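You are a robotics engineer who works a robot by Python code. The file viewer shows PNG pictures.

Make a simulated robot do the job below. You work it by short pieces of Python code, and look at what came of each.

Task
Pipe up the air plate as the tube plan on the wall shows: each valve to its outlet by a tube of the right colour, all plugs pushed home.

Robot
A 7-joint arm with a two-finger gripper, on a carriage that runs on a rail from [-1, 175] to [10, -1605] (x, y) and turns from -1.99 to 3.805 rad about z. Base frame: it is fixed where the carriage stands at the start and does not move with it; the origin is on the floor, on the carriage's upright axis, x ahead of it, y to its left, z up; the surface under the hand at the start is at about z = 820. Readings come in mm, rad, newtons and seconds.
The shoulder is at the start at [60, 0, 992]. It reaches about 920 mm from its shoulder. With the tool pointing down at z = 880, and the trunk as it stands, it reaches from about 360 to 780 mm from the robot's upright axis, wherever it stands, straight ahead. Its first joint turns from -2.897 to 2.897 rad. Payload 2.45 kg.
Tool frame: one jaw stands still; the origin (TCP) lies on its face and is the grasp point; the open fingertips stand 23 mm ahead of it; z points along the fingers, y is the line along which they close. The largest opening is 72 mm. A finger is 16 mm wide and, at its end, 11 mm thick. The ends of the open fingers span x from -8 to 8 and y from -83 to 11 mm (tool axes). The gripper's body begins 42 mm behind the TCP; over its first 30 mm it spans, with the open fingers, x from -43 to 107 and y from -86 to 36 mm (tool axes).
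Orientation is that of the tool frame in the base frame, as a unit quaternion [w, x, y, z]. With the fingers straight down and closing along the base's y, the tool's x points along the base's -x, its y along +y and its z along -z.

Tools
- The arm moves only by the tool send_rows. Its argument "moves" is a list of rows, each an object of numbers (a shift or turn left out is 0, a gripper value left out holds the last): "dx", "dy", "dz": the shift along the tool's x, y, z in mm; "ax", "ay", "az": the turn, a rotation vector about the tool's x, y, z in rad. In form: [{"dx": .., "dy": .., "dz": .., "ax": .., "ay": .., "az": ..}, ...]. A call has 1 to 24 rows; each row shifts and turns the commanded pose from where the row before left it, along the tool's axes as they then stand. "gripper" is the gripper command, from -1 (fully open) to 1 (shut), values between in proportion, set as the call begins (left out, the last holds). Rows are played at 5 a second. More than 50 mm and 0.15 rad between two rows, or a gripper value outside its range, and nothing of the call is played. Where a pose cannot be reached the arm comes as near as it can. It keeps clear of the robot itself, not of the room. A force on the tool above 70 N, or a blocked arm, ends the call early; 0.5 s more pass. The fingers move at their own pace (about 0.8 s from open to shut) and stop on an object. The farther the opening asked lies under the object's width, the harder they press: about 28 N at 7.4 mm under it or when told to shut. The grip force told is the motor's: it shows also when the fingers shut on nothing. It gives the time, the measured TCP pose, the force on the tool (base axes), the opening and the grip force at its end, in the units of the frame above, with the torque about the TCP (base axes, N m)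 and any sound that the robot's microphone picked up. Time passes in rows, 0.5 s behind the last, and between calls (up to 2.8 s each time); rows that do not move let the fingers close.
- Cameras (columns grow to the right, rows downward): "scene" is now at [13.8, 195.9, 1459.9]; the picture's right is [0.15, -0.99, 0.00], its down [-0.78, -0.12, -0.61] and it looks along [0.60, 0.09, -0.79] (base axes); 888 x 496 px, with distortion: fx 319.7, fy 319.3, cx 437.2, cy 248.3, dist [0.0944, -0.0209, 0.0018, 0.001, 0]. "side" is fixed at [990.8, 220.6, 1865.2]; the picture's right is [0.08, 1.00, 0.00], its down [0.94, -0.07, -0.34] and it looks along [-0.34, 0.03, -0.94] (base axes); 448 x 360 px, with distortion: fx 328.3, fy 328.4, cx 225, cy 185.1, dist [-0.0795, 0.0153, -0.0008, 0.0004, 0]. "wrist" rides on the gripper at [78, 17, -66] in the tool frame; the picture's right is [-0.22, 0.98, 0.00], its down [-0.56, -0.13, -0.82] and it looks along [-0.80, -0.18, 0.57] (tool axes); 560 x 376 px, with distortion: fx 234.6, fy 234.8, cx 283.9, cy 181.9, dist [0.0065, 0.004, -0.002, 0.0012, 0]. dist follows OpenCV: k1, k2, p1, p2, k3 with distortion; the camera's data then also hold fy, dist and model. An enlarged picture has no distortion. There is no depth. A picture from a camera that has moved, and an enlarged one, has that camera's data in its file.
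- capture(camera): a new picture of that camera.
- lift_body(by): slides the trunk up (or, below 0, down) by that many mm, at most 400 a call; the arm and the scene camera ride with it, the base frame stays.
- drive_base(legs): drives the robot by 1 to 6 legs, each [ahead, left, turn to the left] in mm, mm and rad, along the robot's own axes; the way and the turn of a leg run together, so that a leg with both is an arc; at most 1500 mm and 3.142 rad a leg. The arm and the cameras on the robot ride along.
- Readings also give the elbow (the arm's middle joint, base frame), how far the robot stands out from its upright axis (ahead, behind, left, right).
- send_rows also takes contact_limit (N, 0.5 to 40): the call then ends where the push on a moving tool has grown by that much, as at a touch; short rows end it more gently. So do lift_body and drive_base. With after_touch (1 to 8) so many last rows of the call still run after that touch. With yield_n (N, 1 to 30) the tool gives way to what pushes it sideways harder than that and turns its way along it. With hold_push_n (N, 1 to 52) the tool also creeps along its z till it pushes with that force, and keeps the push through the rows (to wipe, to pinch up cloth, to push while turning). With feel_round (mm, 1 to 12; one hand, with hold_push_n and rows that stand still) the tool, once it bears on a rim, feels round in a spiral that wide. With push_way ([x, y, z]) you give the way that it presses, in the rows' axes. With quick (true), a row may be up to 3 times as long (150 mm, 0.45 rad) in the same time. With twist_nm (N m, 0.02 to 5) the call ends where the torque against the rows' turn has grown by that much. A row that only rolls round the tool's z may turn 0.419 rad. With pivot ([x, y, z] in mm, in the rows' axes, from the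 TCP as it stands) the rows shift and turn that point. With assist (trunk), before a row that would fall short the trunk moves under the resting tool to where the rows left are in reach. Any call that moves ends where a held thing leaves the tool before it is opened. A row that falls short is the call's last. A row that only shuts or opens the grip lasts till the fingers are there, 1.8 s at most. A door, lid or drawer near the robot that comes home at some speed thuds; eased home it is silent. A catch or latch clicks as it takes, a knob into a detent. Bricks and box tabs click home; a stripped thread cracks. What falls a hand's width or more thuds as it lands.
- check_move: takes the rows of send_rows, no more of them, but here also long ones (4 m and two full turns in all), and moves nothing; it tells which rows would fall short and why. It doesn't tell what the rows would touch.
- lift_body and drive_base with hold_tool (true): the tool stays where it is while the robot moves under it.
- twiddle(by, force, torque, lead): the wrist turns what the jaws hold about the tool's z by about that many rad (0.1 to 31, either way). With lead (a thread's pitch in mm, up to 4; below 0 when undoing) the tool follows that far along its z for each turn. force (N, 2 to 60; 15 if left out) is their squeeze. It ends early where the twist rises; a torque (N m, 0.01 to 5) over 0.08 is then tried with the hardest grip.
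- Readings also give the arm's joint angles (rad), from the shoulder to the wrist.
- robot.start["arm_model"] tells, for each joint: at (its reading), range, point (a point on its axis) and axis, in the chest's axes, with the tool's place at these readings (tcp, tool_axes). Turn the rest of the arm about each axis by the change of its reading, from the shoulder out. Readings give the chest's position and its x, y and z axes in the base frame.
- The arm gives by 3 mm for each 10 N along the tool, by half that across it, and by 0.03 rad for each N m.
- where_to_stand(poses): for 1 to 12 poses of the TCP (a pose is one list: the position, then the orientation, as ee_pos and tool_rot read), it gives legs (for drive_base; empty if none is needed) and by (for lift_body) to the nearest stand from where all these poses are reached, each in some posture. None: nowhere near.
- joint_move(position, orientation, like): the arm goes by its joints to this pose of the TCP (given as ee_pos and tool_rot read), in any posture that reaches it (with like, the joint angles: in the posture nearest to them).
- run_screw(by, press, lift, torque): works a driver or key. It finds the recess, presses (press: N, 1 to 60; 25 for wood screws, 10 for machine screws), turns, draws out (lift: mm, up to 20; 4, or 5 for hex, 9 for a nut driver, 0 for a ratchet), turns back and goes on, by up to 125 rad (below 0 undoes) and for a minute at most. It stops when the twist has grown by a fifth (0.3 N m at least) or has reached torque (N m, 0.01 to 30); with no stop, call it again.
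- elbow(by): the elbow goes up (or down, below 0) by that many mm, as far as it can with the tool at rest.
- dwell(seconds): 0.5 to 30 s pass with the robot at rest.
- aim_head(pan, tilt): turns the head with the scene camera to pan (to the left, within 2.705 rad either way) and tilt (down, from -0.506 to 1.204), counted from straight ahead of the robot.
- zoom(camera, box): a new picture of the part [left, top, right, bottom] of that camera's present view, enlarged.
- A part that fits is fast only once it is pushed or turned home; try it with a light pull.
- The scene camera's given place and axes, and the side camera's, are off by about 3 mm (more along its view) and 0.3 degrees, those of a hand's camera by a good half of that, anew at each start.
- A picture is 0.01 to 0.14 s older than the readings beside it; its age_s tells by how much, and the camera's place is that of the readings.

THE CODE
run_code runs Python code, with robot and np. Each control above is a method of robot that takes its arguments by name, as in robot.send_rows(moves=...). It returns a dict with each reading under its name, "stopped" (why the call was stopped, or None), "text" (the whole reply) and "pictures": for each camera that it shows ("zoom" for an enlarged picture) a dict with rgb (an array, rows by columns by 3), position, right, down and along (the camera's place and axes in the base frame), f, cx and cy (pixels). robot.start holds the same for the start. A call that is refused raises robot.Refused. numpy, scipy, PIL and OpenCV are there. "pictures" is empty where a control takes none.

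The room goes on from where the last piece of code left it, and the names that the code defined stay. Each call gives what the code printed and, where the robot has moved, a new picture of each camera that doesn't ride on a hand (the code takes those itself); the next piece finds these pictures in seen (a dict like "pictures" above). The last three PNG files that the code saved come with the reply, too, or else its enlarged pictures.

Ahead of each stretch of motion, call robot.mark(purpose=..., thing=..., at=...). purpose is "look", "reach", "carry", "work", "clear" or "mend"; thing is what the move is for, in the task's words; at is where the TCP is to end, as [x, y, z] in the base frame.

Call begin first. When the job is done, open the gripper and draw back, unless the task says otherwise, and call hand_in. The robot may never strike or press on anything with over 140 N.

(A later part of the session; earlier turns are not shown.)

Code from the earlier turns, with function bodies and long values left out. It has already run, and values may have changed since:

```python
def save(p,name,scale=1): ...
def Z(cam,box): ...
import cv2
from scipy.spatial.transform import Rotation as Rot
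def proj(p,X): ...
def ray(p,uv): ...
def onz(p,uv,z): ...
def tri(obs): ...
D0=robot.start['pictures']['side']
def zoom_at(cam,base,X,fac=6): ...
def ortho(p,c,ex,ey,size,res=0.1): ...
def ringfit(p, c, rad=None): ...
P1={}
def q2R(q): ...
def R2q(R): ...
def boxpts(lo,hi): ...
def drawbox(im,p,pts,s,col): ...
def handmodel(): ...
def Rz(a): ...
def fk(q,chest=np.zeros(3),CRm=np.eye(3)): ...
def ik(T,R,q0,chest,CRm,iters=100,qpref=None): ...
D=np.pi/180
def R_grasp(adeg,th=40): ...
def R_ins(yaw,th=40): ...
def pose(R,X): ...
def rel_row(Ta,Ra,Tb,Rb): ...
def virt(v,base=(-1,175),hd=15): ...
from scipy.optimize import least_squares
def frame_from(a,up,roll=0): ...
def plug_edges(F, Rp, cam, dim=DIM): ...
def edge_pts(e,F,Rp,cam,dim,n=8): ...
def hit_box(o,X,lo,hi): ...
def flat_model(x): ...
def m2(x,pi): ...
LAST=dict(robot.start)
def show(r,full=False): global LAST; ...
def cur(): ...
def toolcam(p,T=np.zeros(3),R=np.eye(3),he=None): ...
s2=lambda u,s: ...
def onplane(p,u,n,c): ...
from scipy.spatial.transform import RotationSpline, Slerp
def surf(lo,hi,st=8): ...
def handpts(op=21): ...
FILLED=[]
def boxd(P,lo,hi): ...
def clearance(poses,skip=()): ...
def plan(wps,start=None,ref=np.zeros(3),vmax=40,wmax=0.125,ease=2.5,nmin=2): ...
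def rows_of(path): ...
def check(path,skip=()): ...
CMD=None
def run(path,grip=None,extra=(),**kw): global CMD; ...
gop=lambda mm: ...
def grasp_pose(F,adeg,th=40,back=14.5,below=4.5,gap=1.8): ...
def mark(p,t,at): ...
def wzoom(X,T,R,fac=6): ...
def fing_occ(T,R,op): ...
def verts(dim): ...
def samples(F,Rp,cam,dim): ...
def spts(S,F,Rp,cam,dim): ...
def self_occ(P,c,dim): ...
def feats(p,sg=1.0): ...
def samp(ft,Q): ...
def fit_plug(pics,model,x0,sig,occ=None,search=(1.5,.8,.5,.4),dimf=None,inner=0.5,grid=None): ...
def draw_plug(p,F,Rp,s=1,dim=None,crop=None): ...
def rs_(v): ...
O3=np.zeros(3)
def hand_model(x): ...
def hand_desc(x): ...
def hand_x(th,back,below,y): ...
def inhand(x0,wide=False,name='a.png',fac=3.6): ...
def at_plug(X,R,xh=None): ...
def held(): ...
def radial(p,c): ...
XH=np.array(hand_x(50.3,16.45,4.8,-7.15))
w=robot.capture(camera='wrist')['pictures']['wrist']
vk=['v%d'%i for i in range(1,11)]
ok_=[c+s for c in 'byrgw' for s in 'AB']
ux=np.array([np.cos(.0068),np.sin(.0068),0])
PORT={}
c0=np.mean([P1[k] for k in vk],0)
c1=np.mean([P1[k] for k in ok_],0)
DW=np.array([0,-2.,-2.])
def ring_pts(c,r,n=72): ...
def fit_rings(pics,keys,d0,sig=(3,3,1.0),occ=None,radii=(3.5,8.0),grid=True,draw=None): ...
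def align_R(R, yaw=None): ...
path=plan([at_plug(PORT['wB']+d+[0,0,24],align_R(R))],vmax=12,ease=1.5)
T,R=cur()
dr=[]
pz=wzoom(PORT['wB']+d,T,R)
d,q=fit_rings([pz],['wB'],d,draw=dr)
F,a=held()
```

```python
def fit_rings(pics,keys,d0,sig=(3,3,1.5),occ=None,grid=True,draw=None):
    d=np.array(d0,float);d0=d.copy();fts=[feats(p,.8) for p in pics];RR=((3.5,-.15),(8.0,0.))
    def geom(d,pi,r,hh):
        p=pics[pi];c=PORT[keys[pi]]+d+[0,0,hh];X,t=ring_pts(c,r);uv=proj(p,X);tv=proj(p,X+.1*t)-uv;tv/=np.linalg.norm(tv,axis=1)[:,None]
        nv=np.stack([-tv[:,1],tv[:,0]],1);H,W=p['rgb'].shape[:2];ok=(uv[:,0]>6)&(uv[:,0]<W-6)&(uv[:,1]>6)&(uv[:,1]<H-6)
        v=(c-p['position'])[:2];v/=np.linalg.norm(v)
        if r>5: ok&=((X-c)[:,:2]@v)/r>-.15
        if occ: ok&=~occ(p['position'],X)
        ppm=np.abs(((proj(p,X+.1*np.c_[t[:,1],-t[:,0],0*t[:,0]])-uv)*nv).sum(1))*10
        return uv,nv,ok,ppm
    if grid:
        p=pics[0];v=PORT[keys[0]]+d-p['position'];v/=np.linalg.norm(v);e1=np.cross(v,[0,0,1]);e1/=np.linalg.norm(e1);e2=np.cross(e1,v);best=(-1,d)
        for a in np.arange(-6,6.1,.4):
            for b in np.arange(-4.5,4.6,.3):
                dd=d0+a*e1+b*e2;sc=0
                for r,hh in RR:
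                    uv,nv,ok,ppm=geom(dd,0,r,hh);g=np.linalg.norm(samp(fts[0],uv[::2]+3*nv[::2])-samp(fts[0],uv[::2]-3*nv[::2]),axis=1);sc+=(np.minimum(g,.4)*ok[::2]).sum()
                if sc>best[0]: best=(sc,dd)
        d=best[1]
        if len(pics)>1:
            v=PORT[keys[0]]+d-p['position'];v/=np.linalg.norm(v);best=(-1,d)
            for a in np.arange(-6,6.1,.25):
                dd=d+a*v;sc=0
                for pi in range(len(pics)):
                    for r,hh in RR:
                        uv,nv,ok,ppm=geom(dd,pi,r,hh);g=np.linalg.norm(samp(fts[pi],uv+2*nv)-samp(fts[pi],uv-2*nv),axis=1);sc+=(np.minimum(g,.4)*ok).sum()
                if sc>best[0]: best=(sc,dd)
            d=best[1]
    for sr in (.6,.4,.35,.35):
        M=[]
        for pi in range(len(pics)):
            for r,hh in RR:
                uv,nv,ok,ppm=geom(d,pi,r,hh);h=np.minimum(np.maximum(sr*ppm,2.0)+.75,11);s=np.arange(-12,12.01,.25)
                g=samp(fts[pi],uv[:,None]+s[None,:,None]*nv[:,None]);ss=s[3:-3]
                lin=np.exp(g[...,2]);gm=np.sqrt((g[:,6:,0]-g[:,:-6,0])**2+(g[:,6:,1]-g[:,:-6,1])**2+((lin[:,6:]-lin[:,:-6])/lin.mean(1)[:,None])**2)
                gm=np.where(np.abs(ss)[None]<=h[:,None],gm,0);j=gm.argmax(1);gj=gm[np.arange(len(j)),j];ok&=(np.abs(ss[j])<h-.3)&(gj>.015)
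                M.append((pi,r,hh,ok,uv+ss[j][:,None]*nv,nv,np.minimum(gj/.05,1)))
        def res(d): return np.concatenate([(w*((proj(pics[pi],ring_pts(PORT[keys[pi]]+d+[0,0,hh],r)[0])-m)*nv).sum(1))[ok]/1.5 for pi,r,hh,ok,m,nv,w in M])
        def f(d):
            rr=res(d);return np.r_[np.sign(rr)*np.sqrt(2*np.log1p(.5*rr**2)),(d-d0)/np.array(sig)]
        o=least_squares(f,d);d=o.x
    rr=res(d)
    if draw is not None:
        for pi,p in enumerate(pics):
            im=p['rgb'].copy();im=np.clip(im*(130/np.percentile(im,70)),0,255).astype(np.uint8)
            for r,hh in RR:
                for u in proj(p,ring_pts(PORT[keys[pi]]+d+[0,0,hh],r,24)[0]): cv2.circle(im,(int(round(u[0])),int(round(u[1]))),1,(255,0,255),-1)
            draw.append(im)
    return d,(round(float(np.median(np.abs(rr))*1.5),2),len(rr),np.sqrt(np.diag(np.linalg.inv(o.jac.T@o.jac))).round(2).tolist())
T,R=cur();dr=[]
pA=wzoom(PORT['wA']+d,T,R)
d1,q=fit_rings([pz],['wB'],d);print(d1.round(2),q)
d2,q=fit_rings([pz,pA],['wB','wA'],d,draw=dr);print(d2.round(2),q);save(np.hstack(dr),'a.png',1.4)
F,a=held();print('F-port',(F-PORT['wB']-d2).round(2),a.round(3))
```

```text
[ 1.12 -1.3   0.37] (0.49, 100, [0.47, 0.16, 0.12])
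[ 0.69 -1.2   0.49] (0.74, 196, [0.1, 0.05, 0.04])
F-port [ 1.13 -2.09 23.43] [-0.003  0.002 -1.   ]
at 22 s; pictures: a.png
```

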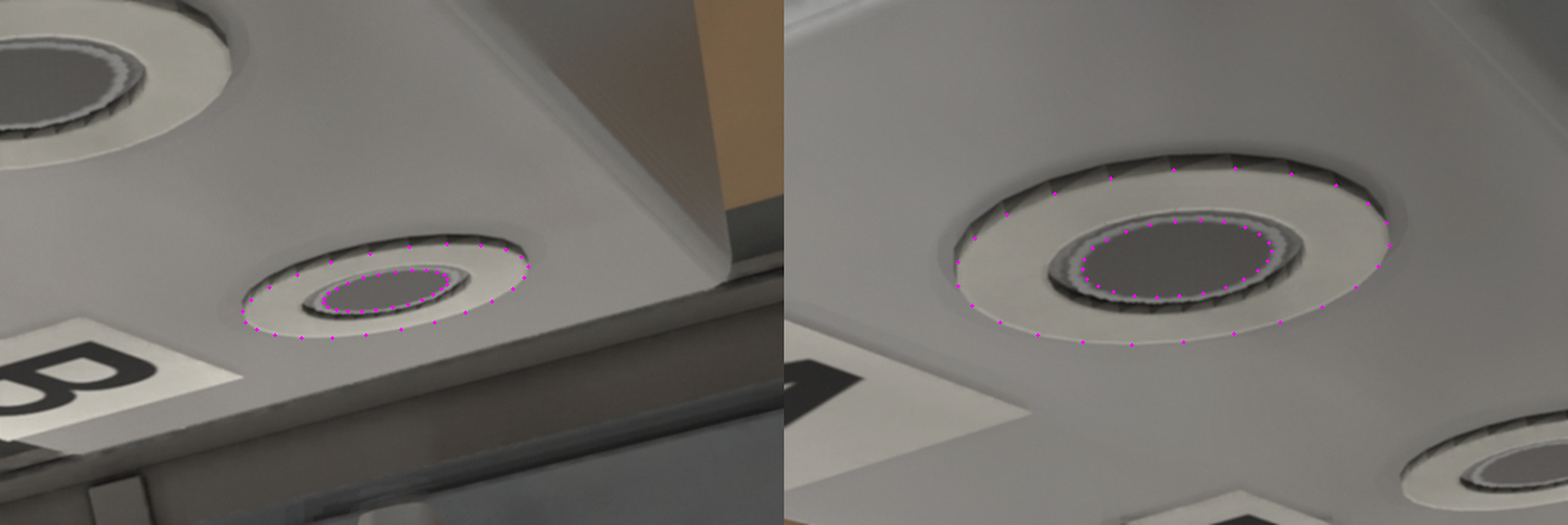

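```python
def aim(key,nb,d0,name='a.png',grid=True):
    T,R=cur();dr=[];keys=[key]+list(nb)
    pics=[wzoom(PORT[k]+d0,T,R) for k in keys]
    F,Rp=hand_model(XH);fo=fing_occ(T,R,LAST['gripper_width'])
    def oc(cam,X):
        o=Rp.T@(R.T@(cam-T)-F);P=((X-T)@R-F)@Rp
        return fo(cam,X)|hit_box(o,P,[-3.3,-3.3,0],[3.3,3.3,13.4])|hit_box(o,P,[-7.5,-7.8,-24],[7.5,7.8,.3])
    d,q=fit_rings(pics,keys,d0,occ=oc,draw=dr,grid=grid)
    for im,p in zip(dr[:1],pics):
        for zz in (0,13):
            for u in proj(p,ring_pts(O3,3 if zz==0 else 2,12)[0]@(R@Rp).T+T+R@(F+Rp[:,2]*zz)): cv2.circle(im,(int(round(u[0])),int(round(u[1]))),1,(0,255,255),-1)
    if name: save(np.hstack(dr[:2]),name,1.3)
    Fw,a=held();print('  d',d.round(2),q,'F-port',(Fw-PORT[key]-d).round(2),'axis',a.round(3))
    return d
d=d2;T,R=cur()
path=plan([at_plug(PORT['wB']+d+[0,0,15.5],R)],vmax=5,ease=1)
r=run(path)
d=aim('wB',['wA'],d)
```

```text
clock 23.2 | pos [890.7, 379.8, 895.1] | force [0.5, 0.7, -0.5] | torque [0.04, -0.02, 0.04] | width 13.7 | force 28.1 | joint angles [-0.18, 1.328, -0.414, 0.529, -0.182, 0.597, 0.435] | elbow [437.6, 320.0, 1057.9] | chest position [-0.5, 172.6, 992.1]
    None ["joints allow a turn about the tool's z of: [2.967, -3.665]"]
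   err [ 1.2  1.1 -3.1] [0. 0. 0.]
  d [-1.08  2.39 -1.83] (1.19, 122, [0.18, 0.09, 0.05]) F-port [ 3.   -2.48 14.76] axis [-0.003  0.002 -1.   ]
at 23 s; pictures: scene, side, a.png
```

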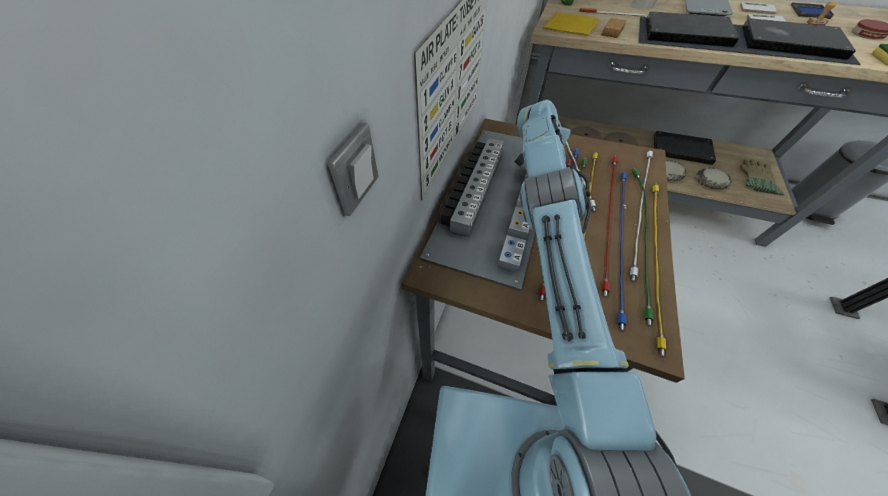

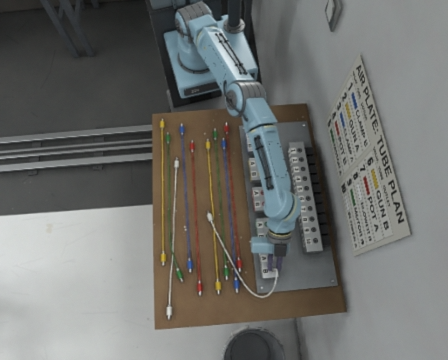

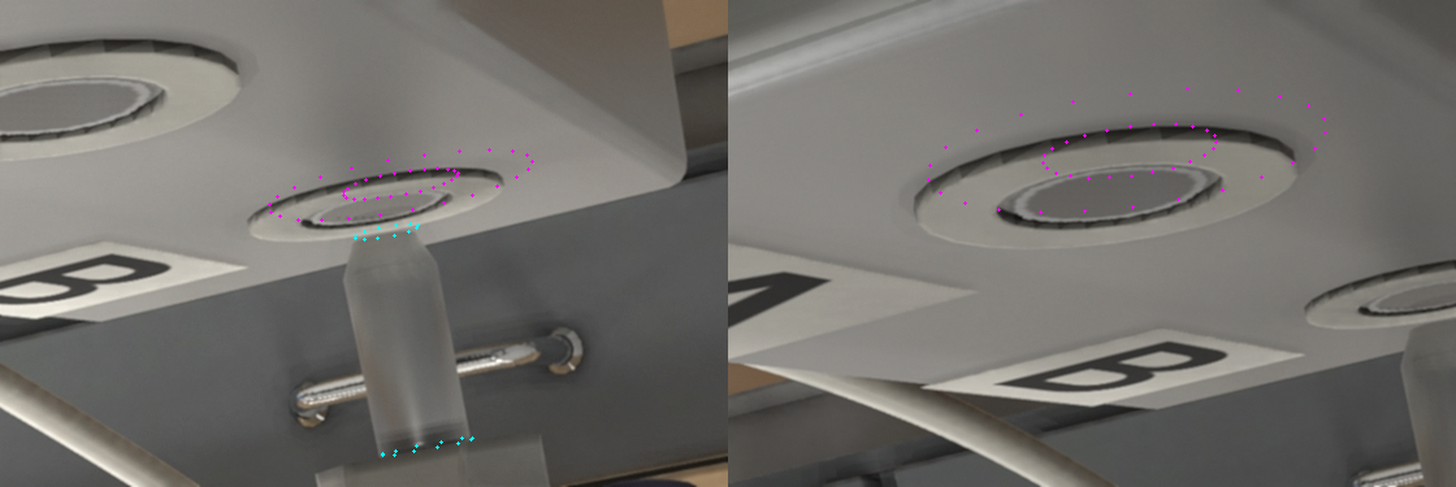

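```python
POSE=(CMD[0].copy(),CMD[1].copy())
def meas(): return np.array(LAST['ee_pos'],float),q2R(LAST['tool_rot'])
def cur(): return POSE[0].copy(),POSE[1].copy()
d=aim('wB',['wA'],d2,grid=False)
```

```text
d [ 1.67 -1.36  0.31] (1.18, 112, [0.22, 0.11, 0.05]) F-port [-0.98  0.17 15.68] axis [-0.003  0.002 -1.   ]
at 23 s; pictures: a.png
```

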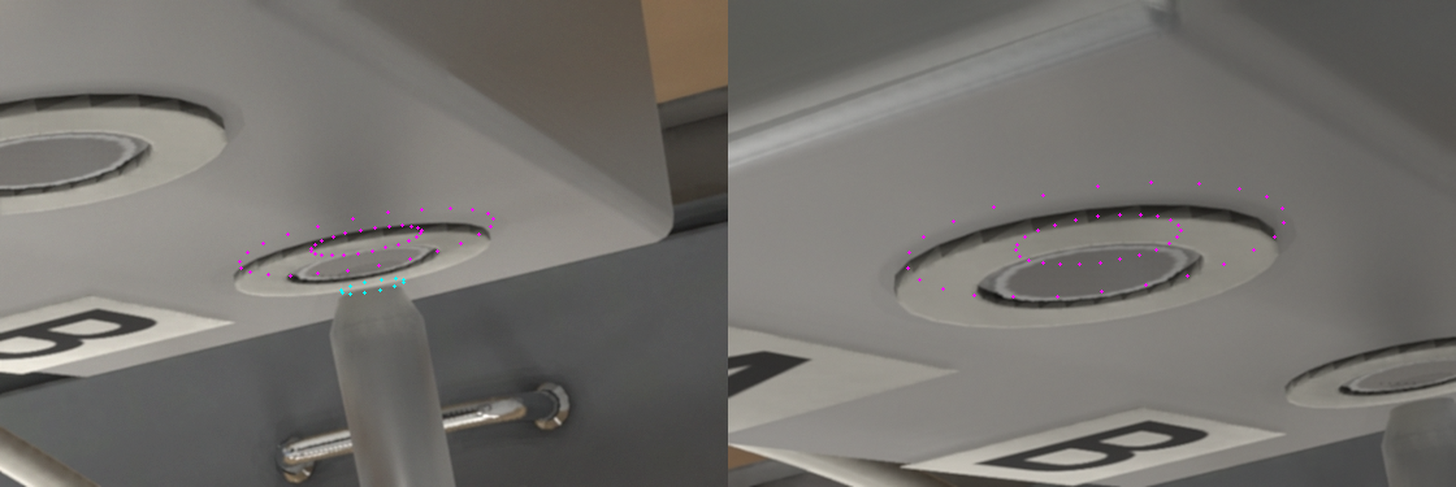

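```python
from scipy.optimize import minimize
def ring_prep(p,c,occ,step,mar):
    X=np.vstack([ring_pts(c+[0,0,h],8+mar,24)[0] for h in (-.6-mar,mar)]);uv=proj(p,X);H,W=p['rgb'].shape[:2]
    m=np.zeros((H,W),np.uint8);cv2.fillConvexPoly(m,cv2.convexHull(np.round(uv).astype(np.int32)),1)
    v,u=np.nonzero(m[::step,::step]);u=u*step;v=v*step
    dirs=p['along']+((u-p['cx'])/p['f'])[:,None]*p['right']+((v-p['cy'])/p['f'])[:,None]*p['down']
    ft=feats(p,.6*step**.5)[v,u]*[1.5,1.5,1]
    ok=dirs[:,2]<-.01
    if occ: ok&=~occ(p['position'],p['position']+dirs/np.linalg.norm(dirs,axis=1)[:,None]*np.linalg.norm(c-p['position'])*1.0+dirs*8)
    return p,dirs[ok],ft[ok],u[ok],v[ok]
def ring_cost(pr,c,soft):
    p,dirs,ft,u,v=pr;o=p['position'];k=dirs[:,:2]/dirs[:,2:3];dist=np.linalg.norm(c-o);sn=(o[2]-c[2])/dist;vv=(c-o)[:2]/np.linalg.norm((c-o)[:2])
    def ins(r,h):
        P=o[:2]+k*(c[2]+h-o[2])-c[:2];rr=np.hypot(P[:,0],P[:,1])+1e-9;al=(P@vv)/rr
        return np.clip(.5+(r-rr)/np.sqrt(1-al**2+al**2/sn**2)*p['f']/dist/soft,0,1)
    a=ins(8,0);b=np.maximum(ins(8,-.55),a);i=ins(4.7,0);j=np.minimum(ins(4.7,-.5),i);e=np.minimum(ins(3.5,-.2),i);j=np.maximum(j,e)
    un=(u-u.mean())/100;vn=(v-v.mean())/100
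    A=np.stack([1-b,b-a,a-i,i-j,j-e,e,(1-b)*un,(1-b)*vn],1)
    co=np.linalg.solve(A.T@A+1e-3*np.eye(8),A.T@ft);r2=((ft-A@co)**2).sum(1)
    return np.log1p(r2/.06**2).mean()
def fit_rings(pics,keys,d0,occ=None,draw=None,grid=True,sig=3.):
    d=np.array(d0,float);p=pics[0];v=PORT[keys[0]]+d-p['position'];v/=np.linalg.norm(v);e1=np.cross(v,[0,0,1]);e1/=np.linalg.norm(e1);e2=np.cross(e1,v);B=np.stack([e1,e2,v])
    if grid:
        pr=ring_prep(p,PORT[keys[0]]+d,occ,4,4.)
        d=d+np.array(min((ring_cost(pr,PORT[keys[0]]+d+a*e1+b*e2,6),a,b) for a in np.arange(-5,5.1,.6) for b in np.arange(-4,4.1,.35))[1:])@B[:2]
        v=PORT[keys[0]]+d-p['position'];v/=np.linalg.norm(v);B[2]=v
        if len(pics)>1:
            prs=[ring_prep(q,PORT[k]+d,occ,3,2.5) for q,k in zip(pics,keys)]
            d=d+v*min((sum(ring_cost(pr,PORT[k]+d+a*v,5) for pr,k in zip(prs,keys)),a) for a in np.arange(-5,5.1,.5))[1]
    for step,mar,soft,s0 in ((3,1.2,4,.3),(2,.7,2.5,.1)):
        prs=[ring_prep(q,PORT[k]+d,occ,step,mar) for q,k in zip(pics,keys)];prs=[(pr,k) for pr,k in zip(prs,keys) if len(pr[1])>100]
        f=lambda x:sum(ring_cost(pr,PORT[k]+d+x@B,soft) for pr,k in prs)/len(prs)
        o=minimize(f,O3,method='Nelder-Mead',options=dict(xatol=.015,fatol=1e-4,initial_simplex=np.vstack([O3,np.diag([s0,s0,4*s0])])));d=d+o.x@B
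    if draw is not None:
        for p,k in zip(pics,keys):
            im=p['rgb'].copy();im=np.clip(im*(130/np.percentile(im,70)),0,255).astype(np.uint8)
            for r,hh in ((3.5,-.2),(8,0)):
                for u in proj(p,ring_pts(PORT[k]+d+[0,0,hh],r,24)[0]): cv2.circle(im,(int(round(u[0])),int(round(u[1]))),1,(255,0,255),-1)
            draw.append(im)
    return d,round(o.fun,3)
import time;t0=time.time()
for k in ['wB','wA']:
    p=toolcam({'wB':pz,'wA':pA}[k],*path[0]);print('before',k,fit_rings([p],[k],d2))
print('before both',fit_rings([toolcam(pz,*path[0]),toolcam(pA,*path[0])],['wB','wA'],d2))
d=aim('wB',['wA'],d2);print(time.time()-t0)
```

```text
before wB (array([-62.5772484 ,  23.29085394,  21.21745093]), np.float64(1.448))
before wA (array([ 0.38645006, -1.11822132,  0.61480813]), np.float64(0.547))
before both (array([-20.10219081,   8.58399254,  11.49901879]), np.float64(1.06))
  d [-13.97   4.39   7.9 ] 1.168 F-port [14.66 -5.59  8.1 ] axis [-0.003  0.002 -1.   ]
11.921112537384033
at 23 s; pictures: a.png
```

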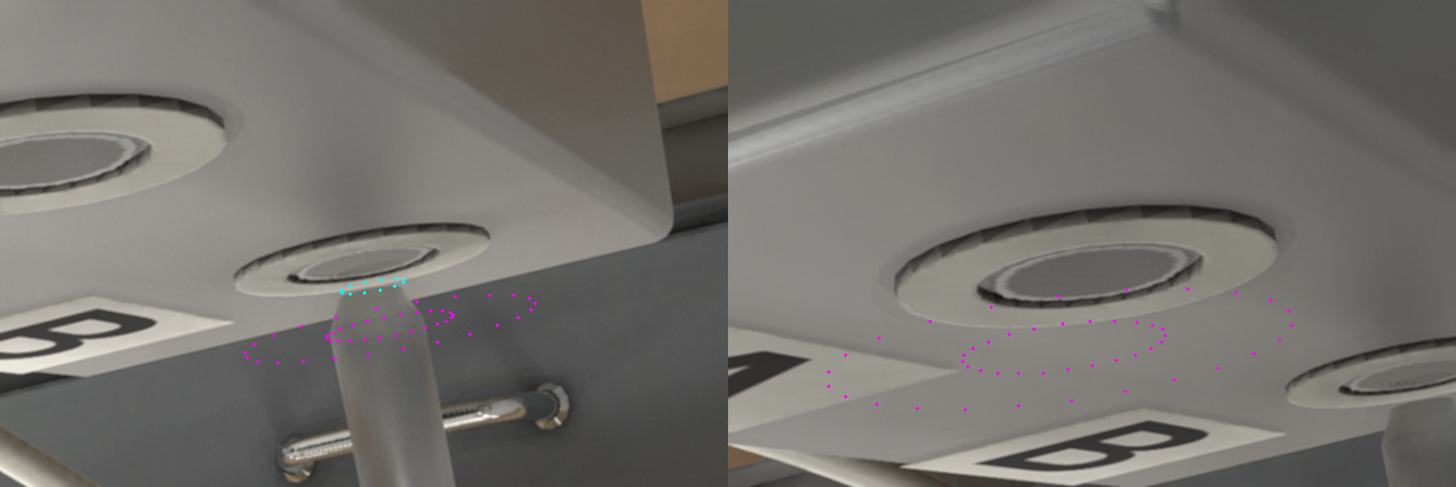

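```python
def ring_design(pr,c,soft):
    p,dirs,ft,u,v=pr;o=p['position'];k=dirs[:,:2]/dirs[:,2:3];dist=np.linalg.norm(c-o);sn=(o[2]-c[2])/dist;vv=(c-o)[:2]/np.linalg.norm((c-o)[:2])
    def ins(r,h):
        P=o[:2]+k*(c[2]+h-o[2])-c[:2];rr=np.hypot(P[:,0],P[:,1])+1e-9;al=(P@vv)/rr
        return np.clip(.5+(r-rr)/np.sqrt(1-al**2+al**2/sn**2)*p['f']/dist/soft,0,1)
    a=ins(8,0);b=np.maximum(ins(8,-.55),a);i=ins(4.7,0);j=np.minimum(ins(4.7,-.5),i);e=np.minimum(ins(3.5,-.2),i);j=np.maximum(j,e)
    un=(u-u.mean())/100;vn=(v-v.mean())/100
    return np.stack([1-b,b-a,a-i,i-j,j-e,e,(1-b)*un,(1-b)*vn],1)
def ring_locate(p,c,occ=None,rng=(6,5)):
    pr=ring_prep(p,c,None,3,.6);A=ring_design(pr,c,4);u,v=pr[3],pr[4];A0=np.c_[np.ones(len(u)),u-u.mean(),v-v.mean()]
    Q=np.linalg.qr(np.c_[A0,A[:,1:6]])[0];ft=feats(p,1.2)*[1.5,1.5,1];H,W=ft.shape[:2];ppm=p['f']/np.linalg.norm(c-p['position']);best=(-1,0,0)
    for dv in range(-int(rng[1]*ppm),int(rng[1]*ppm)+1,2):
        for du in range(-int(rng[0]*ppm),int(rng[0]*ppm)+1,4):
            y=ft[np.clip(v+dv,0,H-1),np.clip(u+du,0,W-1)];co=Q.T@y;tot=(y**2).sum()-(co[:3]**2).sum()
            s=(co[3:]**2).sum()/(tot+len(u)*.04**2)
            if s>best[0]: best=(s,du,dv)
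    o,dd=ray(p,proj(p,c)+best[1:]);return o,dd,best[0]
def fit_rings(pics,keys,d0,occ=None,draw=None,grid=True):
    d=np.array(d0,float)
    if grid:
        A=np.eye(3)/3.**2;b=A@d;sc=[]
        for p,k in zip(pics,keys):
            o,dd,s=ring_locate(p,PORT[k]+d);M=(np.eye(3)-np.outer(dd,dd))/.15**2;sc.append(round(float(s),2))
            if s>.4 or k==keys[0]: A=A+M;b=b+M@(o-PORT[k])
        d=np.linalg.solve(A,b)
    p=pics[0];v=PORT[keys[0]]+d-p['position'];v/=np.linalg.norm(v);e1=np.cross(v,[0,0,1]);e1/=np.linalg.norm(e1);e2=np.cross(e1,v);B=np.stack([e1,e2,v])
    for step,mar,soft,s0 in ((2,.8,3.5,.2),(2,.6,2.5,.08)):
        prs=[ring_prep(q,PORT[k]+d,occ,step,mar) for q,k in zip(pics,keys)];prs=[(pr,k) for pr,k in zip(prs,keys) if len(pr[1])>100]
        f=lambda x:sum(ring_cost(pr,PORT[k]+d+x@B,soft) for pr,k in prs)/len(prs)
        o=minimize(f,O3,method='Nelder-Mead',bounds=[(-1,1),(-1,1),(-4,4)],options=dict(xatol=.015,fatol=1e-4,initial_simplex=np.vstack([O3,np.diag([s0,s0,4*s0])])));d=d+o.x@B
    if draw is not None:
        for p,k in zip(pics,keys):
            im=p['rgb'].copy();im=np.clip(im*(130/np.percentile(im,70)),0,255).astype(np.uint8)
            for r,hh in ((3.5,-.2),(8,0)):
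                for u in proj(p,ring_pts(PORT[k]+d+[0,0,hh],r,24)[0]): cv2.circle(im,(int(round(u[0])),int(round(u[1]))),1,(255,0,255),-1)
            draw.append(im)
    return d,(round(float(o.fun),3),sc if grid else None)
t0=time.time()
for k in ['wB','wA']:
    p=toolcam({'wB':pz,'wA':pA}[k],*path[0]);print('before',k,fit_rings([p],[k],d2))
print('before both',fit_rings([toolcam(pz,*path[0]),toolcam(pA,*path[0])],['wB','wA'],d2))
d=aim('wB',['wA'],d2);print(time.time()-t0)
```

```text
before wB (array([ 1.2012132 , -1.32349685,  0.32404697]), (0.538, [0.85]))
before wA (array([ 0.40260182, -1.12700708,  0.60834689]), (0.565, [0.88]))
before both (array([ 0.90647678, -1.30923514,  0.4073953 ]), (0.569, [0.85, 0.88]))
  d [ 1.3  -1.82  1.58] (0.728, [0.73, 0.78]) F-port [-0.61  0.62 14.41] axis [-0.003  0.002 -1.   ]
9.05860948562622
at 23 s; pictures: a.png
```

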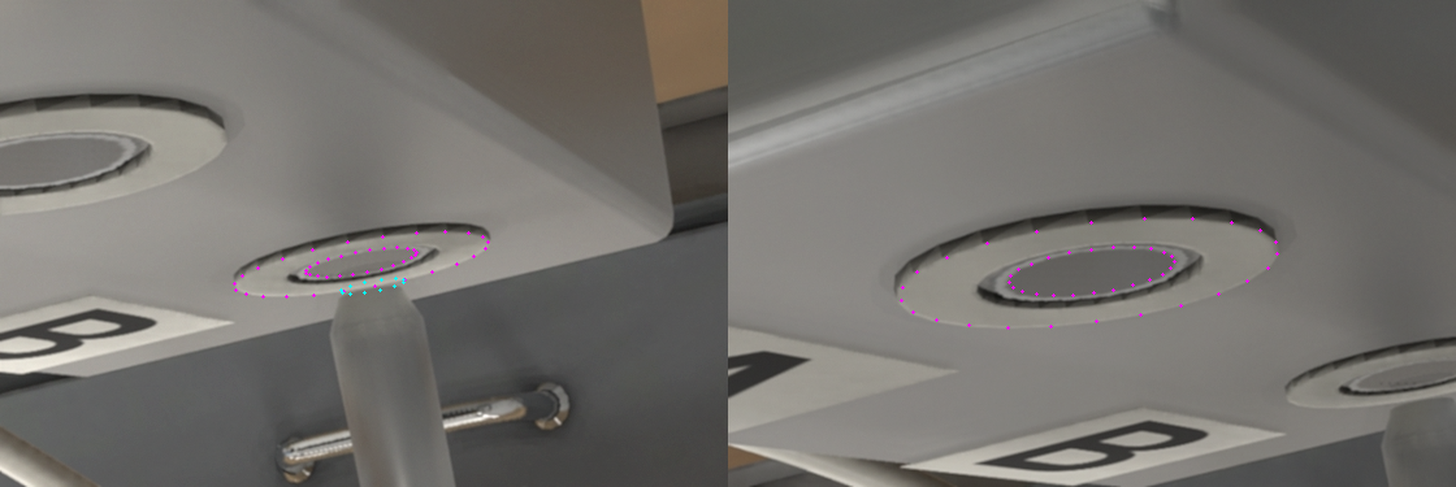

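```python
def run(path,grip=None,extra=(),blend=.3,**kw):
    global CMD,POSE
    rows=rows_of(path)+list(extra);nc=int(np.ceil(len(rows)/24));per=int(np.ceil(len(rows)/nc))
    for i in range(nc):
        a=dict(moves=rows[i*per:(i+1)*per],**kw)
        if grip is not None: a['gripper']=float(grip)
        r=robot.send_rows(**a);show(r)
        if r['stopped']: break
    CMD=path[-1];T,R=meas();e=T-CMD[0];ew=Rot.from_matrix(R@CMD[1].T).as_rotvec()
    print('   err',e.round(1),(ew/D).round(2))
    if r['stopped'] or np.linalg.norm(e)>5: POSE=(T,R)
    else: POSE=(CMD[0]+blend*e,R)
    return r
def show(r,full=False):
    global LAST
    LAST=r
    keys=['clock','ee_pos','wrist_force','ft_torque','gripper_width','finger_force','joint angles']
    if full: print(r['text']);return
    print(' | '.join(f"{k.split('_')[-1]} {np.array(r[k]).tolist()}" for k in keys if k in r))
    ex=[l for l in r['text'].split('\n') if l.split(':')[0] not in keys+['elbow','chest position','tool_rot','trunk travel left (down, up)','robot x, y, heading','stands out','chest axes','head pan, tilt',"joints allow a turn about the tool's z of"]]
    if ex or r['stopped']: print('   ',r['stopped'],ex)
T,R=cur();Pp=PORT['wB']+d
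path=[(T,R)]+[at_plug(Pp+[0,0,h],R) for h in (13,10,7,4,1,-1,-3)]
check(path)
mark('work','white tube plug into BLOWER B',path[-1][0])
r=run(path,contact_limit=14)
T,R=cur();save(wzoom(held()[0],T,R,3),'a.png',2)
d=aim('wB',['wA'],d,name='b.png')
```

```text
rows 7 clear {'fing': (2.2, 'wblk'), 'body': (36.5, 'wblk'), 'cam': (8.5, 'gblk')} | every row is in reach
clock 24.9 | pos [890.2, 378.7, 884.0] | force [-1.5, 1.5, 8.1] | torque [-0.02, -0.04, 0.0] | width 13.7 | force 28.2 | joint angles [-0.182, 1.344, -0.421, 0.536, -0.178, 0.565, 0.456]
   err [0.1 0.6 3.2] [-0.02 -0.36  0.  ]
  d [ 8.73 -0.42 -0.14] (0.981, [0.33, 0.42]) F-port [-7.24 -1.22 -0.19] axis [ 0.003  0.002 -1.   ]
at 25 s; pictures: scene, side, a.png, b.png
```

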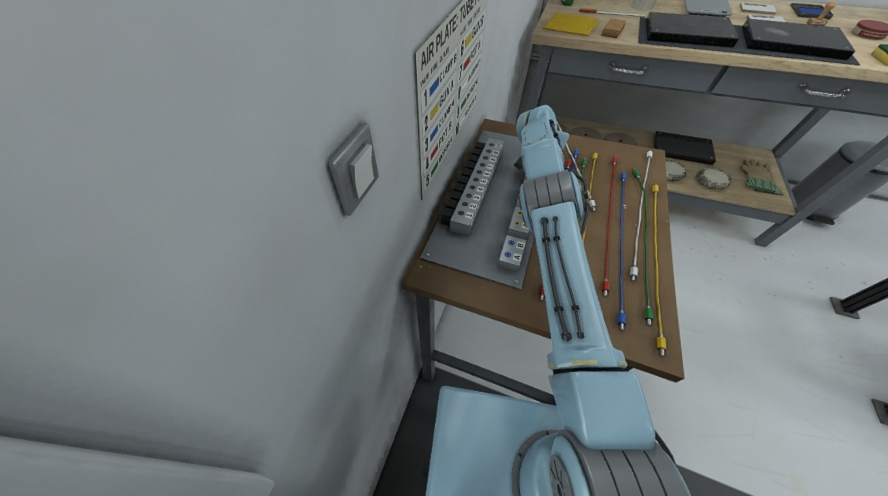

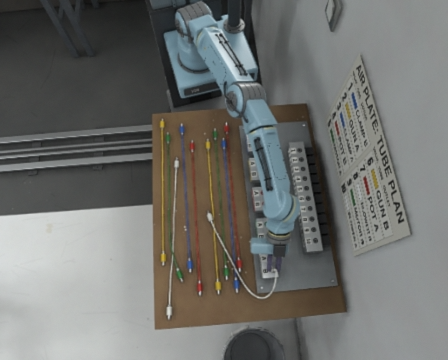

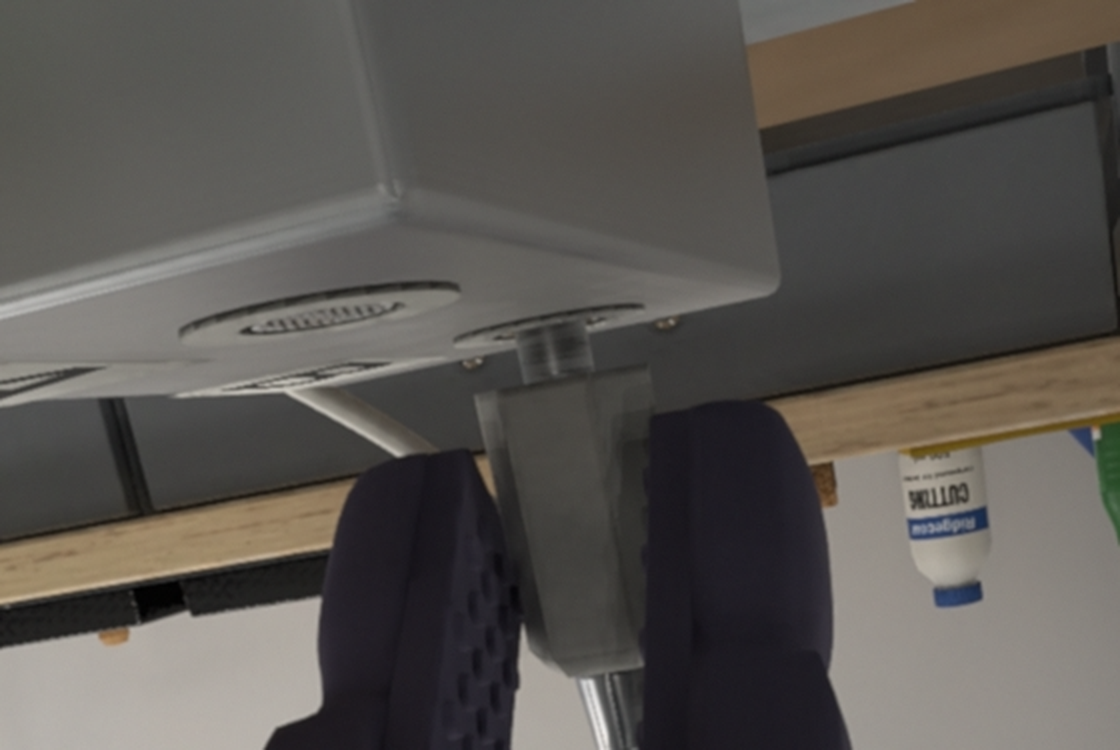

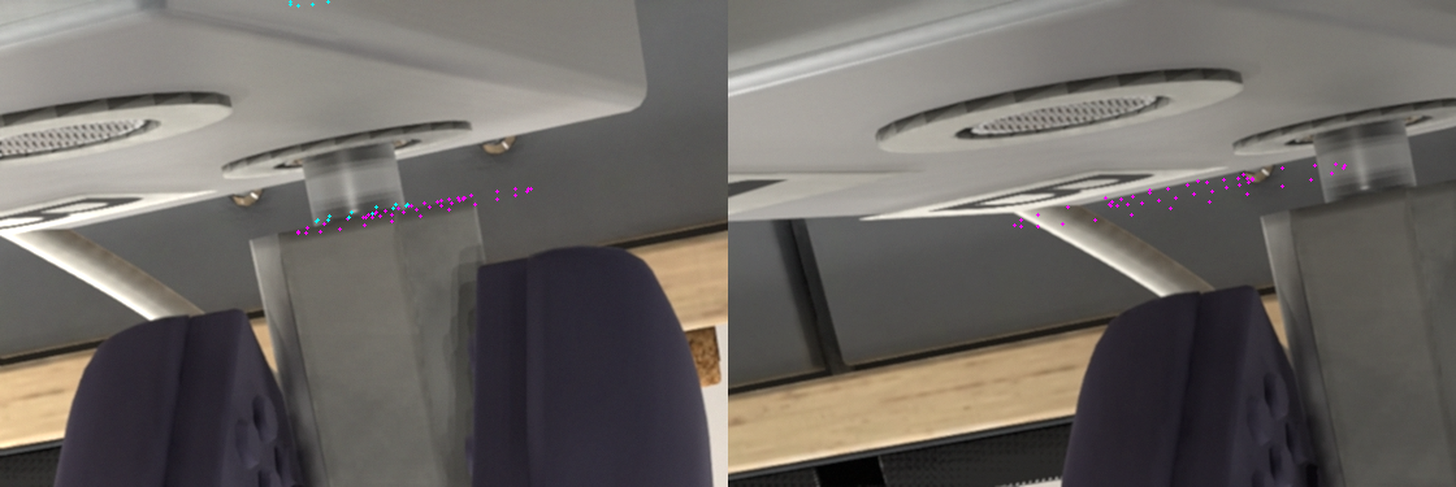

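```python
def rows_world(steps,R=None):
    R=cur()[1] if R is None else R
    return [dict(zip(('dx','dy','dz'),map(float,R.T@np.array(s,float)))) for s in steps]
r=robot.send_rows(moves=rows_world([[0,0,-2]]*4)+[{},{}],contact_limit=16);show(r,True)
POSE=meas();T,R=cur();save(wzoom(held()[0],T,R,4),'a.png',2)
```

```text
clock: 26.2
ee_pos: [890.7, 379.8, 880.9]
tool_rot: [0.43, 0.052, 0.901, -0.02]
wrist_force: [-2.6, 1.3, 13.8]
mean force: [-2.85, 0.7, 13.99]
ft_torque: [-0.1, -0.23, -0.03]
gripper_width: 13.7
finger_force: 27.7
joint angles: [-0.187, 1.347, -0.429, 0.546, -0.178, 0.545, 0.473]
elbow: [435.4, 326.5, 1047.6]
joints allow a turn about the tool's z of: [2.793, -3.665]
trunk travel left (down, up): [-475.0, 115.0]
robot x, y, heading: [-4.0, 173.6, 0.207]
stands out: [939.0, 515.0, 233.0, 1972.0]
chest position: [-1.6, 172.0, 992.4]
chest axes: [[0.9788, 0.2047, 0.0013], [-0.2047, 0.9788, -0.0001], [-0.0013, -0.0002, 1.0]]
head pan, tilt: [0.152, 0.916]
heard: snap
at 26 s; pictures: scene, side, a.png
```

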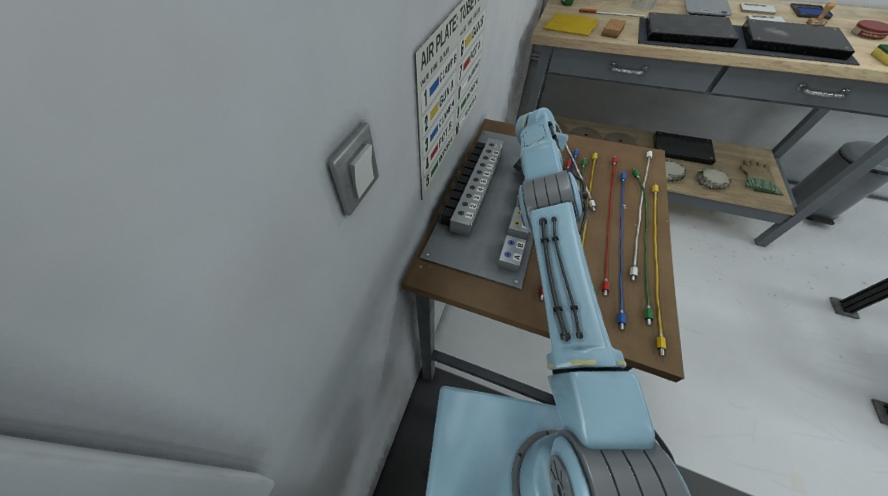

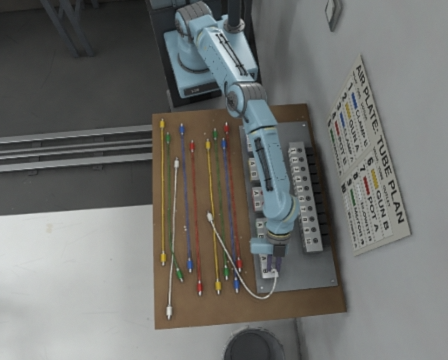

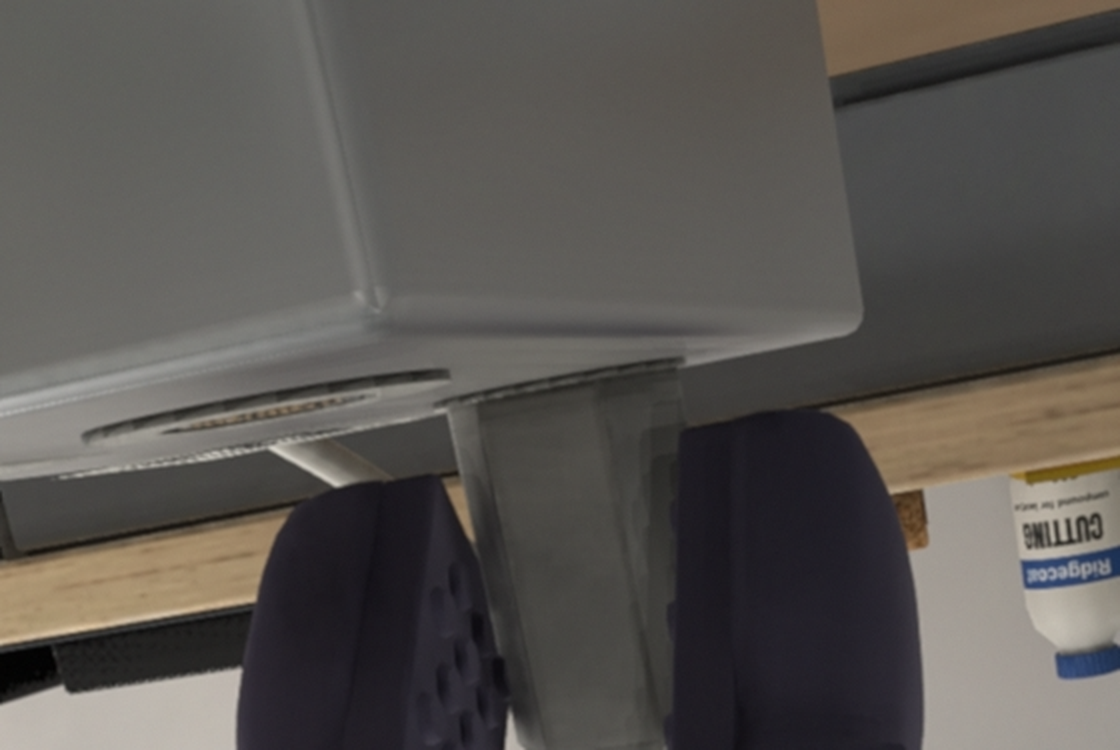

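```python
mark('work','light pull on the plug in BLOWER B',cur()[0])
r=robot.send_rows(moves=rows_world([[0,0,3]]*3)+[{},{}]);show(r)
f=r['wrist_force'][2]
if f>-2.5:
    r=robot.send_rows(moves=rows_world([[0,0,(f+4)/1.4/2]]*2)+[{},{}]);show(r)
POSE=meas();T,R=cur();save(wzoom(held()[0],T,R,4),'a.png',2)
```

```text
clock 27.3 | pos [891.1, 379.7, 881.2] | force [-1.1, 2.0, -0.2] | torque [0.02, -0.02, 0.0] | width 13.7 | force 27.7 | joint angles [-0.18, 1.347, -0.417, 0.534, -0.176, 0.569, 0.454]
    None ['mean force: [-1.52, 2.11, 0.56]']
clock 28.2 | pos [891.1, 379.3, 879.7] | force [-3.2, 1.6, -2.4] | torque [0.02, 0.1, -0.01] | width 13.7 | force 28.2 | joint angles [-0.176, 1.353, -0.414, 0.515, -0.178, 0.59, 0.443]
    None ['mean force: [-3.67, 2.02, -2.71]']
at 28 s; pictures: scene, side, a.png
```

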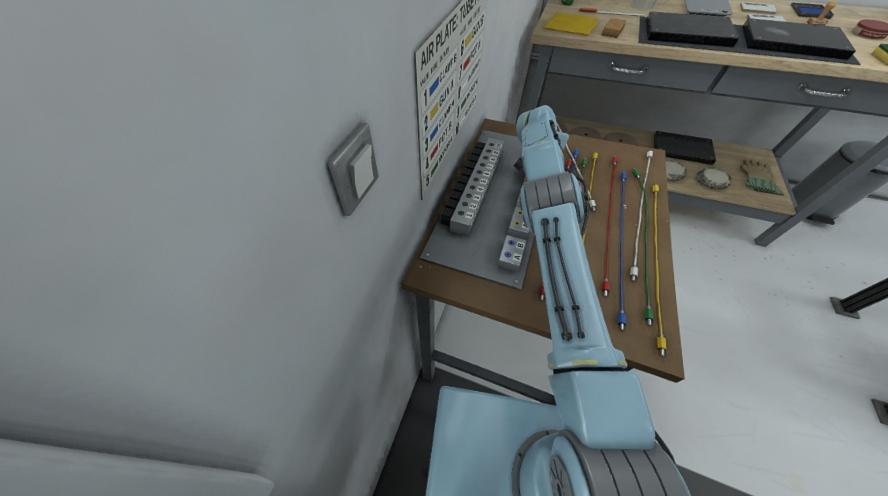

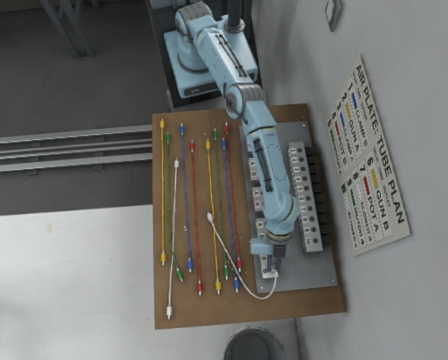

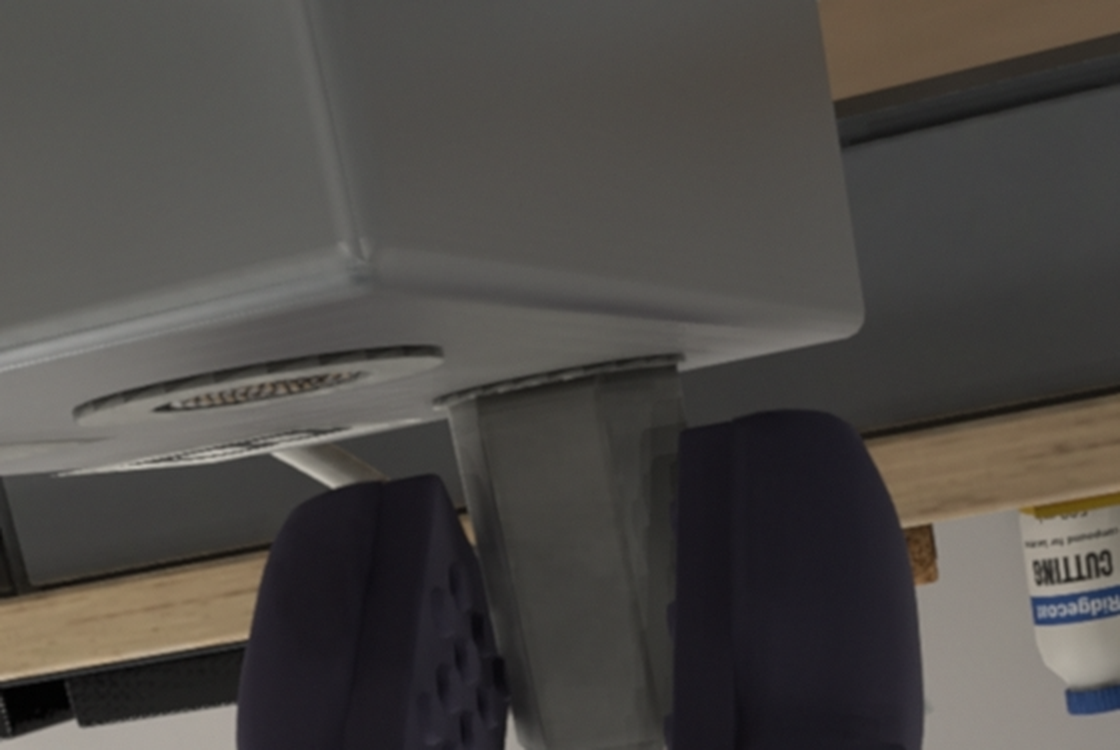

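```python
FILLED.append('wB')
def side_plug(X,adeg,name=None,rng=6,arng=(0,),z=828.5):
    X=np.r_[X[:2],z];a=np.array([np.cos(adeg*D),np.sin(adeg*D),0]);ps=zoom_at('side',D0,X-a*10)
    x,q=fit_plug([ps],flat_model,[*X,adeg*D],[8,8,.01,.4],grid=[(0,np.arange(-rng,rng+.1,1.5)),(1,np.arange(-rng,rng+.1,1.5)),(3,np.array(arng)*D)],search=(1.5,1,.8))
    if name: save(draw_plug(ps,*flat_model(x),s=3,crop=330),name)
    print('  side plug',x[:3].round(1),round(x[3]/D,1),q)
    return x[:3]+[.9,0,-2],x[3]/D
def release_path(wps,back=30,**kw):
    T,R=cur();y=R[:,1];z=R[:,2]
    p1=T+y*2.2-z*3;p2=T+y*2.5-z*back
    path=plan([(p2,R)]+list(wps),start=(p1,R),ref=np.array([0,-7,20.]),**kw)
    return [(T,R),(T,R)]+path
def pregrasp(F,adeg,th,**kw):
    Tg,Rg,a=grasp_pose(F,adeg,th,**kw);return Tg-a*16+[0,0,26],Rg,Tg
TH=40
F8,a8=side_plug([508,89],178,'a.png')
Tp,Rg,Tg=pregrasp(F8,a8,TH,back=15.5,below=4.7)
T,R=cur()
mid=Rot.from_matrix(np.array([R,Rg]));Rm=Slerp([0,1],mid)
path=release_path([(np.array([790,330,985.]),Rm(.12).as_matrix()),(np.array([620,150,965.]),Rm(.7).as_matrix()),(Tp,Rg)])
check(path,skip=['wB'])
```

```text
side plug [511.1  88.7 828.5] 176.1 (0.147, 95)
rows 21 clear {'fing': (1.0, 'wblk'), 'body': (35.5, 'wblk'), 'cam': (9.8, 'gblk')} | every row is in reach
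at 28 s; pictures: scene, side, a.png
```

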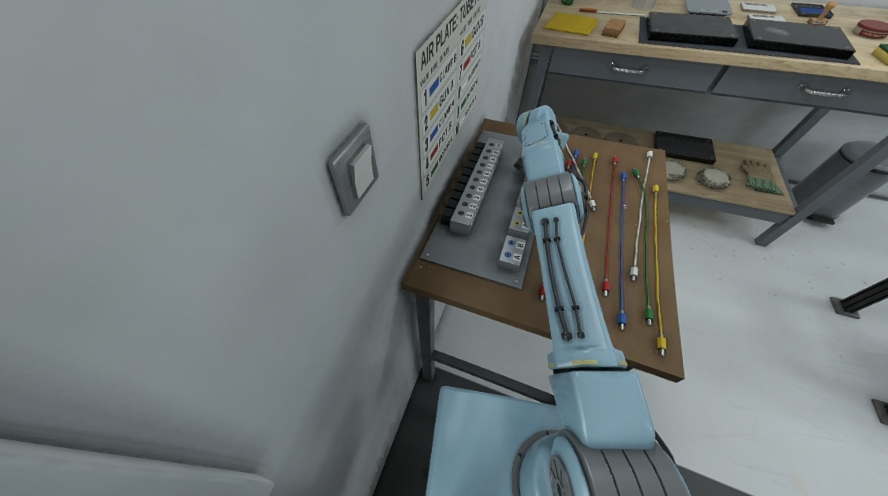

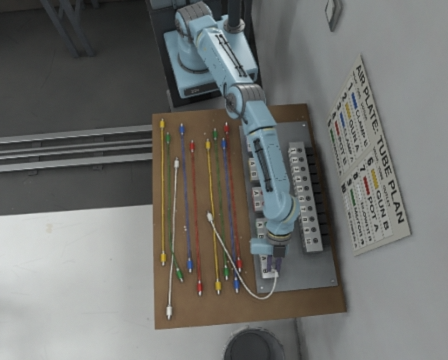

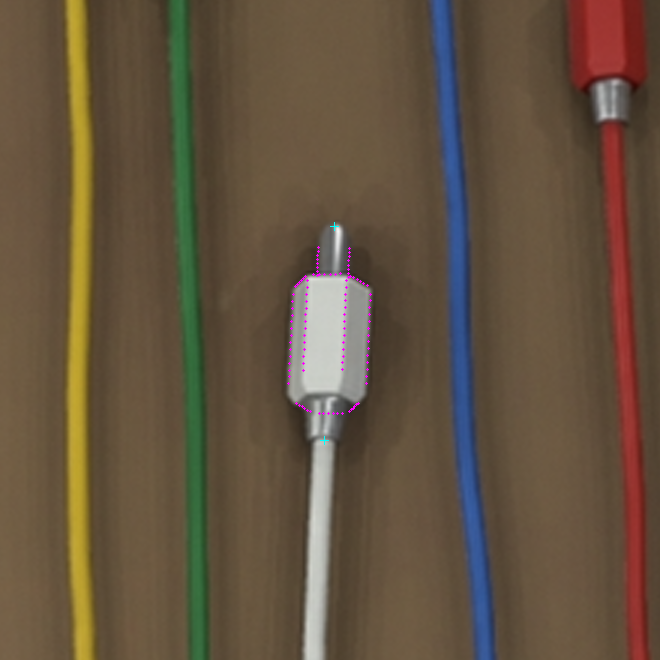

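```python
def release(thing,back=45,up=0,op=20.5):
    T,R=cur();y=R[:,1];z=R[:,2]
    path=[(T,R),(T,R),(T+y*2.0-z*3,R),(T+y*2.4-z*.35*back+[0,0,up*.2],R),(T+y*2.4-z*back+[0,0,up],R)]
    mark('clear',thing,path[-1][0]);return run(path,grip=gop(op))
def wfit_flat(F,adeg,name='a.png',zs=.25,rng=3,fac=4.5,arng=(0,)):
    T,R=cur();a=np.array([np.cos(adeg*D),np.sin(adeg*D),0]);pz=wzoom(F-a*9,T,R,fac)
    x,q=fit_plug([pz],flat_model,[*F,adeg*D],[5,5,zs,.2],occ=fing_occ(T,R,LAST['gripper_width']),grid=[(0,np.arange(-rng,rng+.1,1)),(1,np.arange(-rng,rng+.1,1)),(3,np.array(arng)*D)])
    x2,q2=fit_plug([pz],flat_model,x,[5,5,5,.2],occ=fing_occ(T,R,LAST['gripper_width']),search=(.8,.5,.4))
    print('  wrist plug',x[:3].round(1),round(x[3]/D,1),q,' free z',x2[:3].round(1),q2)
    if name: save(draw_plug(pz,*flat_model(x),s=1.5),name)
    return x[:3],x[3]/D
r=release('white tube in BLOWER B')
T,R=cur()
path=plan([(np.array([770,310,990.]),Rm(.15).as_matrix()),(np.array([620,150,965.]),Rm(.7).as_matrix()),(Tp,Rg)],ref=np.array([0,-7,20.]),ease=2)
check(path)
mark('reach','second white tube, near plug',Tg)
r=run(path)
F8,a8=wfit_flat(F8,a8)
```

```text
clock 30.2 | pos [858.8, 384.9, 911.6] | force [-1.0, 0.3, 0.0] | torque [0.02, -0.02, 0.01] | width 20.4 | force 0.1 | joint angles [-0.267, 1.173, -0.442, 0.857, -0.162, 0.421, 0.515]
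   err [ 1.6 -0.3  2.8] [-0.33 -0.39  0.11]
rows 18 clear {'fing': (27.8, 'table'), 'fing_p': (24.7, 'wB'), 'body': (43.4, 'table'), 'body_p': (82.5, 'wB'), 'cam': (25.8, 'gblk'), 'cam_p': (141.7, 'wB')} | every row is in reach
clock 34.3 | pos [557.0, 93.6, 869.8] | force [0.2, -0.5, -0.2] | torque [-0.02, 0.03, 0.02] | width 20.4 | force 0.1 | joint angles [0.295, 1.049, -0.131, 1.211, -0.763, 2.185, -0.908]
   err [ 0.5 -1.4  1.1] [-0.05  0.06 -0.01]
  wrist plug [512.4  89.9 826.5] 175.4 (0.03, 80)  free z [512.3  89.9 826.4] (0.03, 80)
at 34 s; pictures: scene, side, a.png
```

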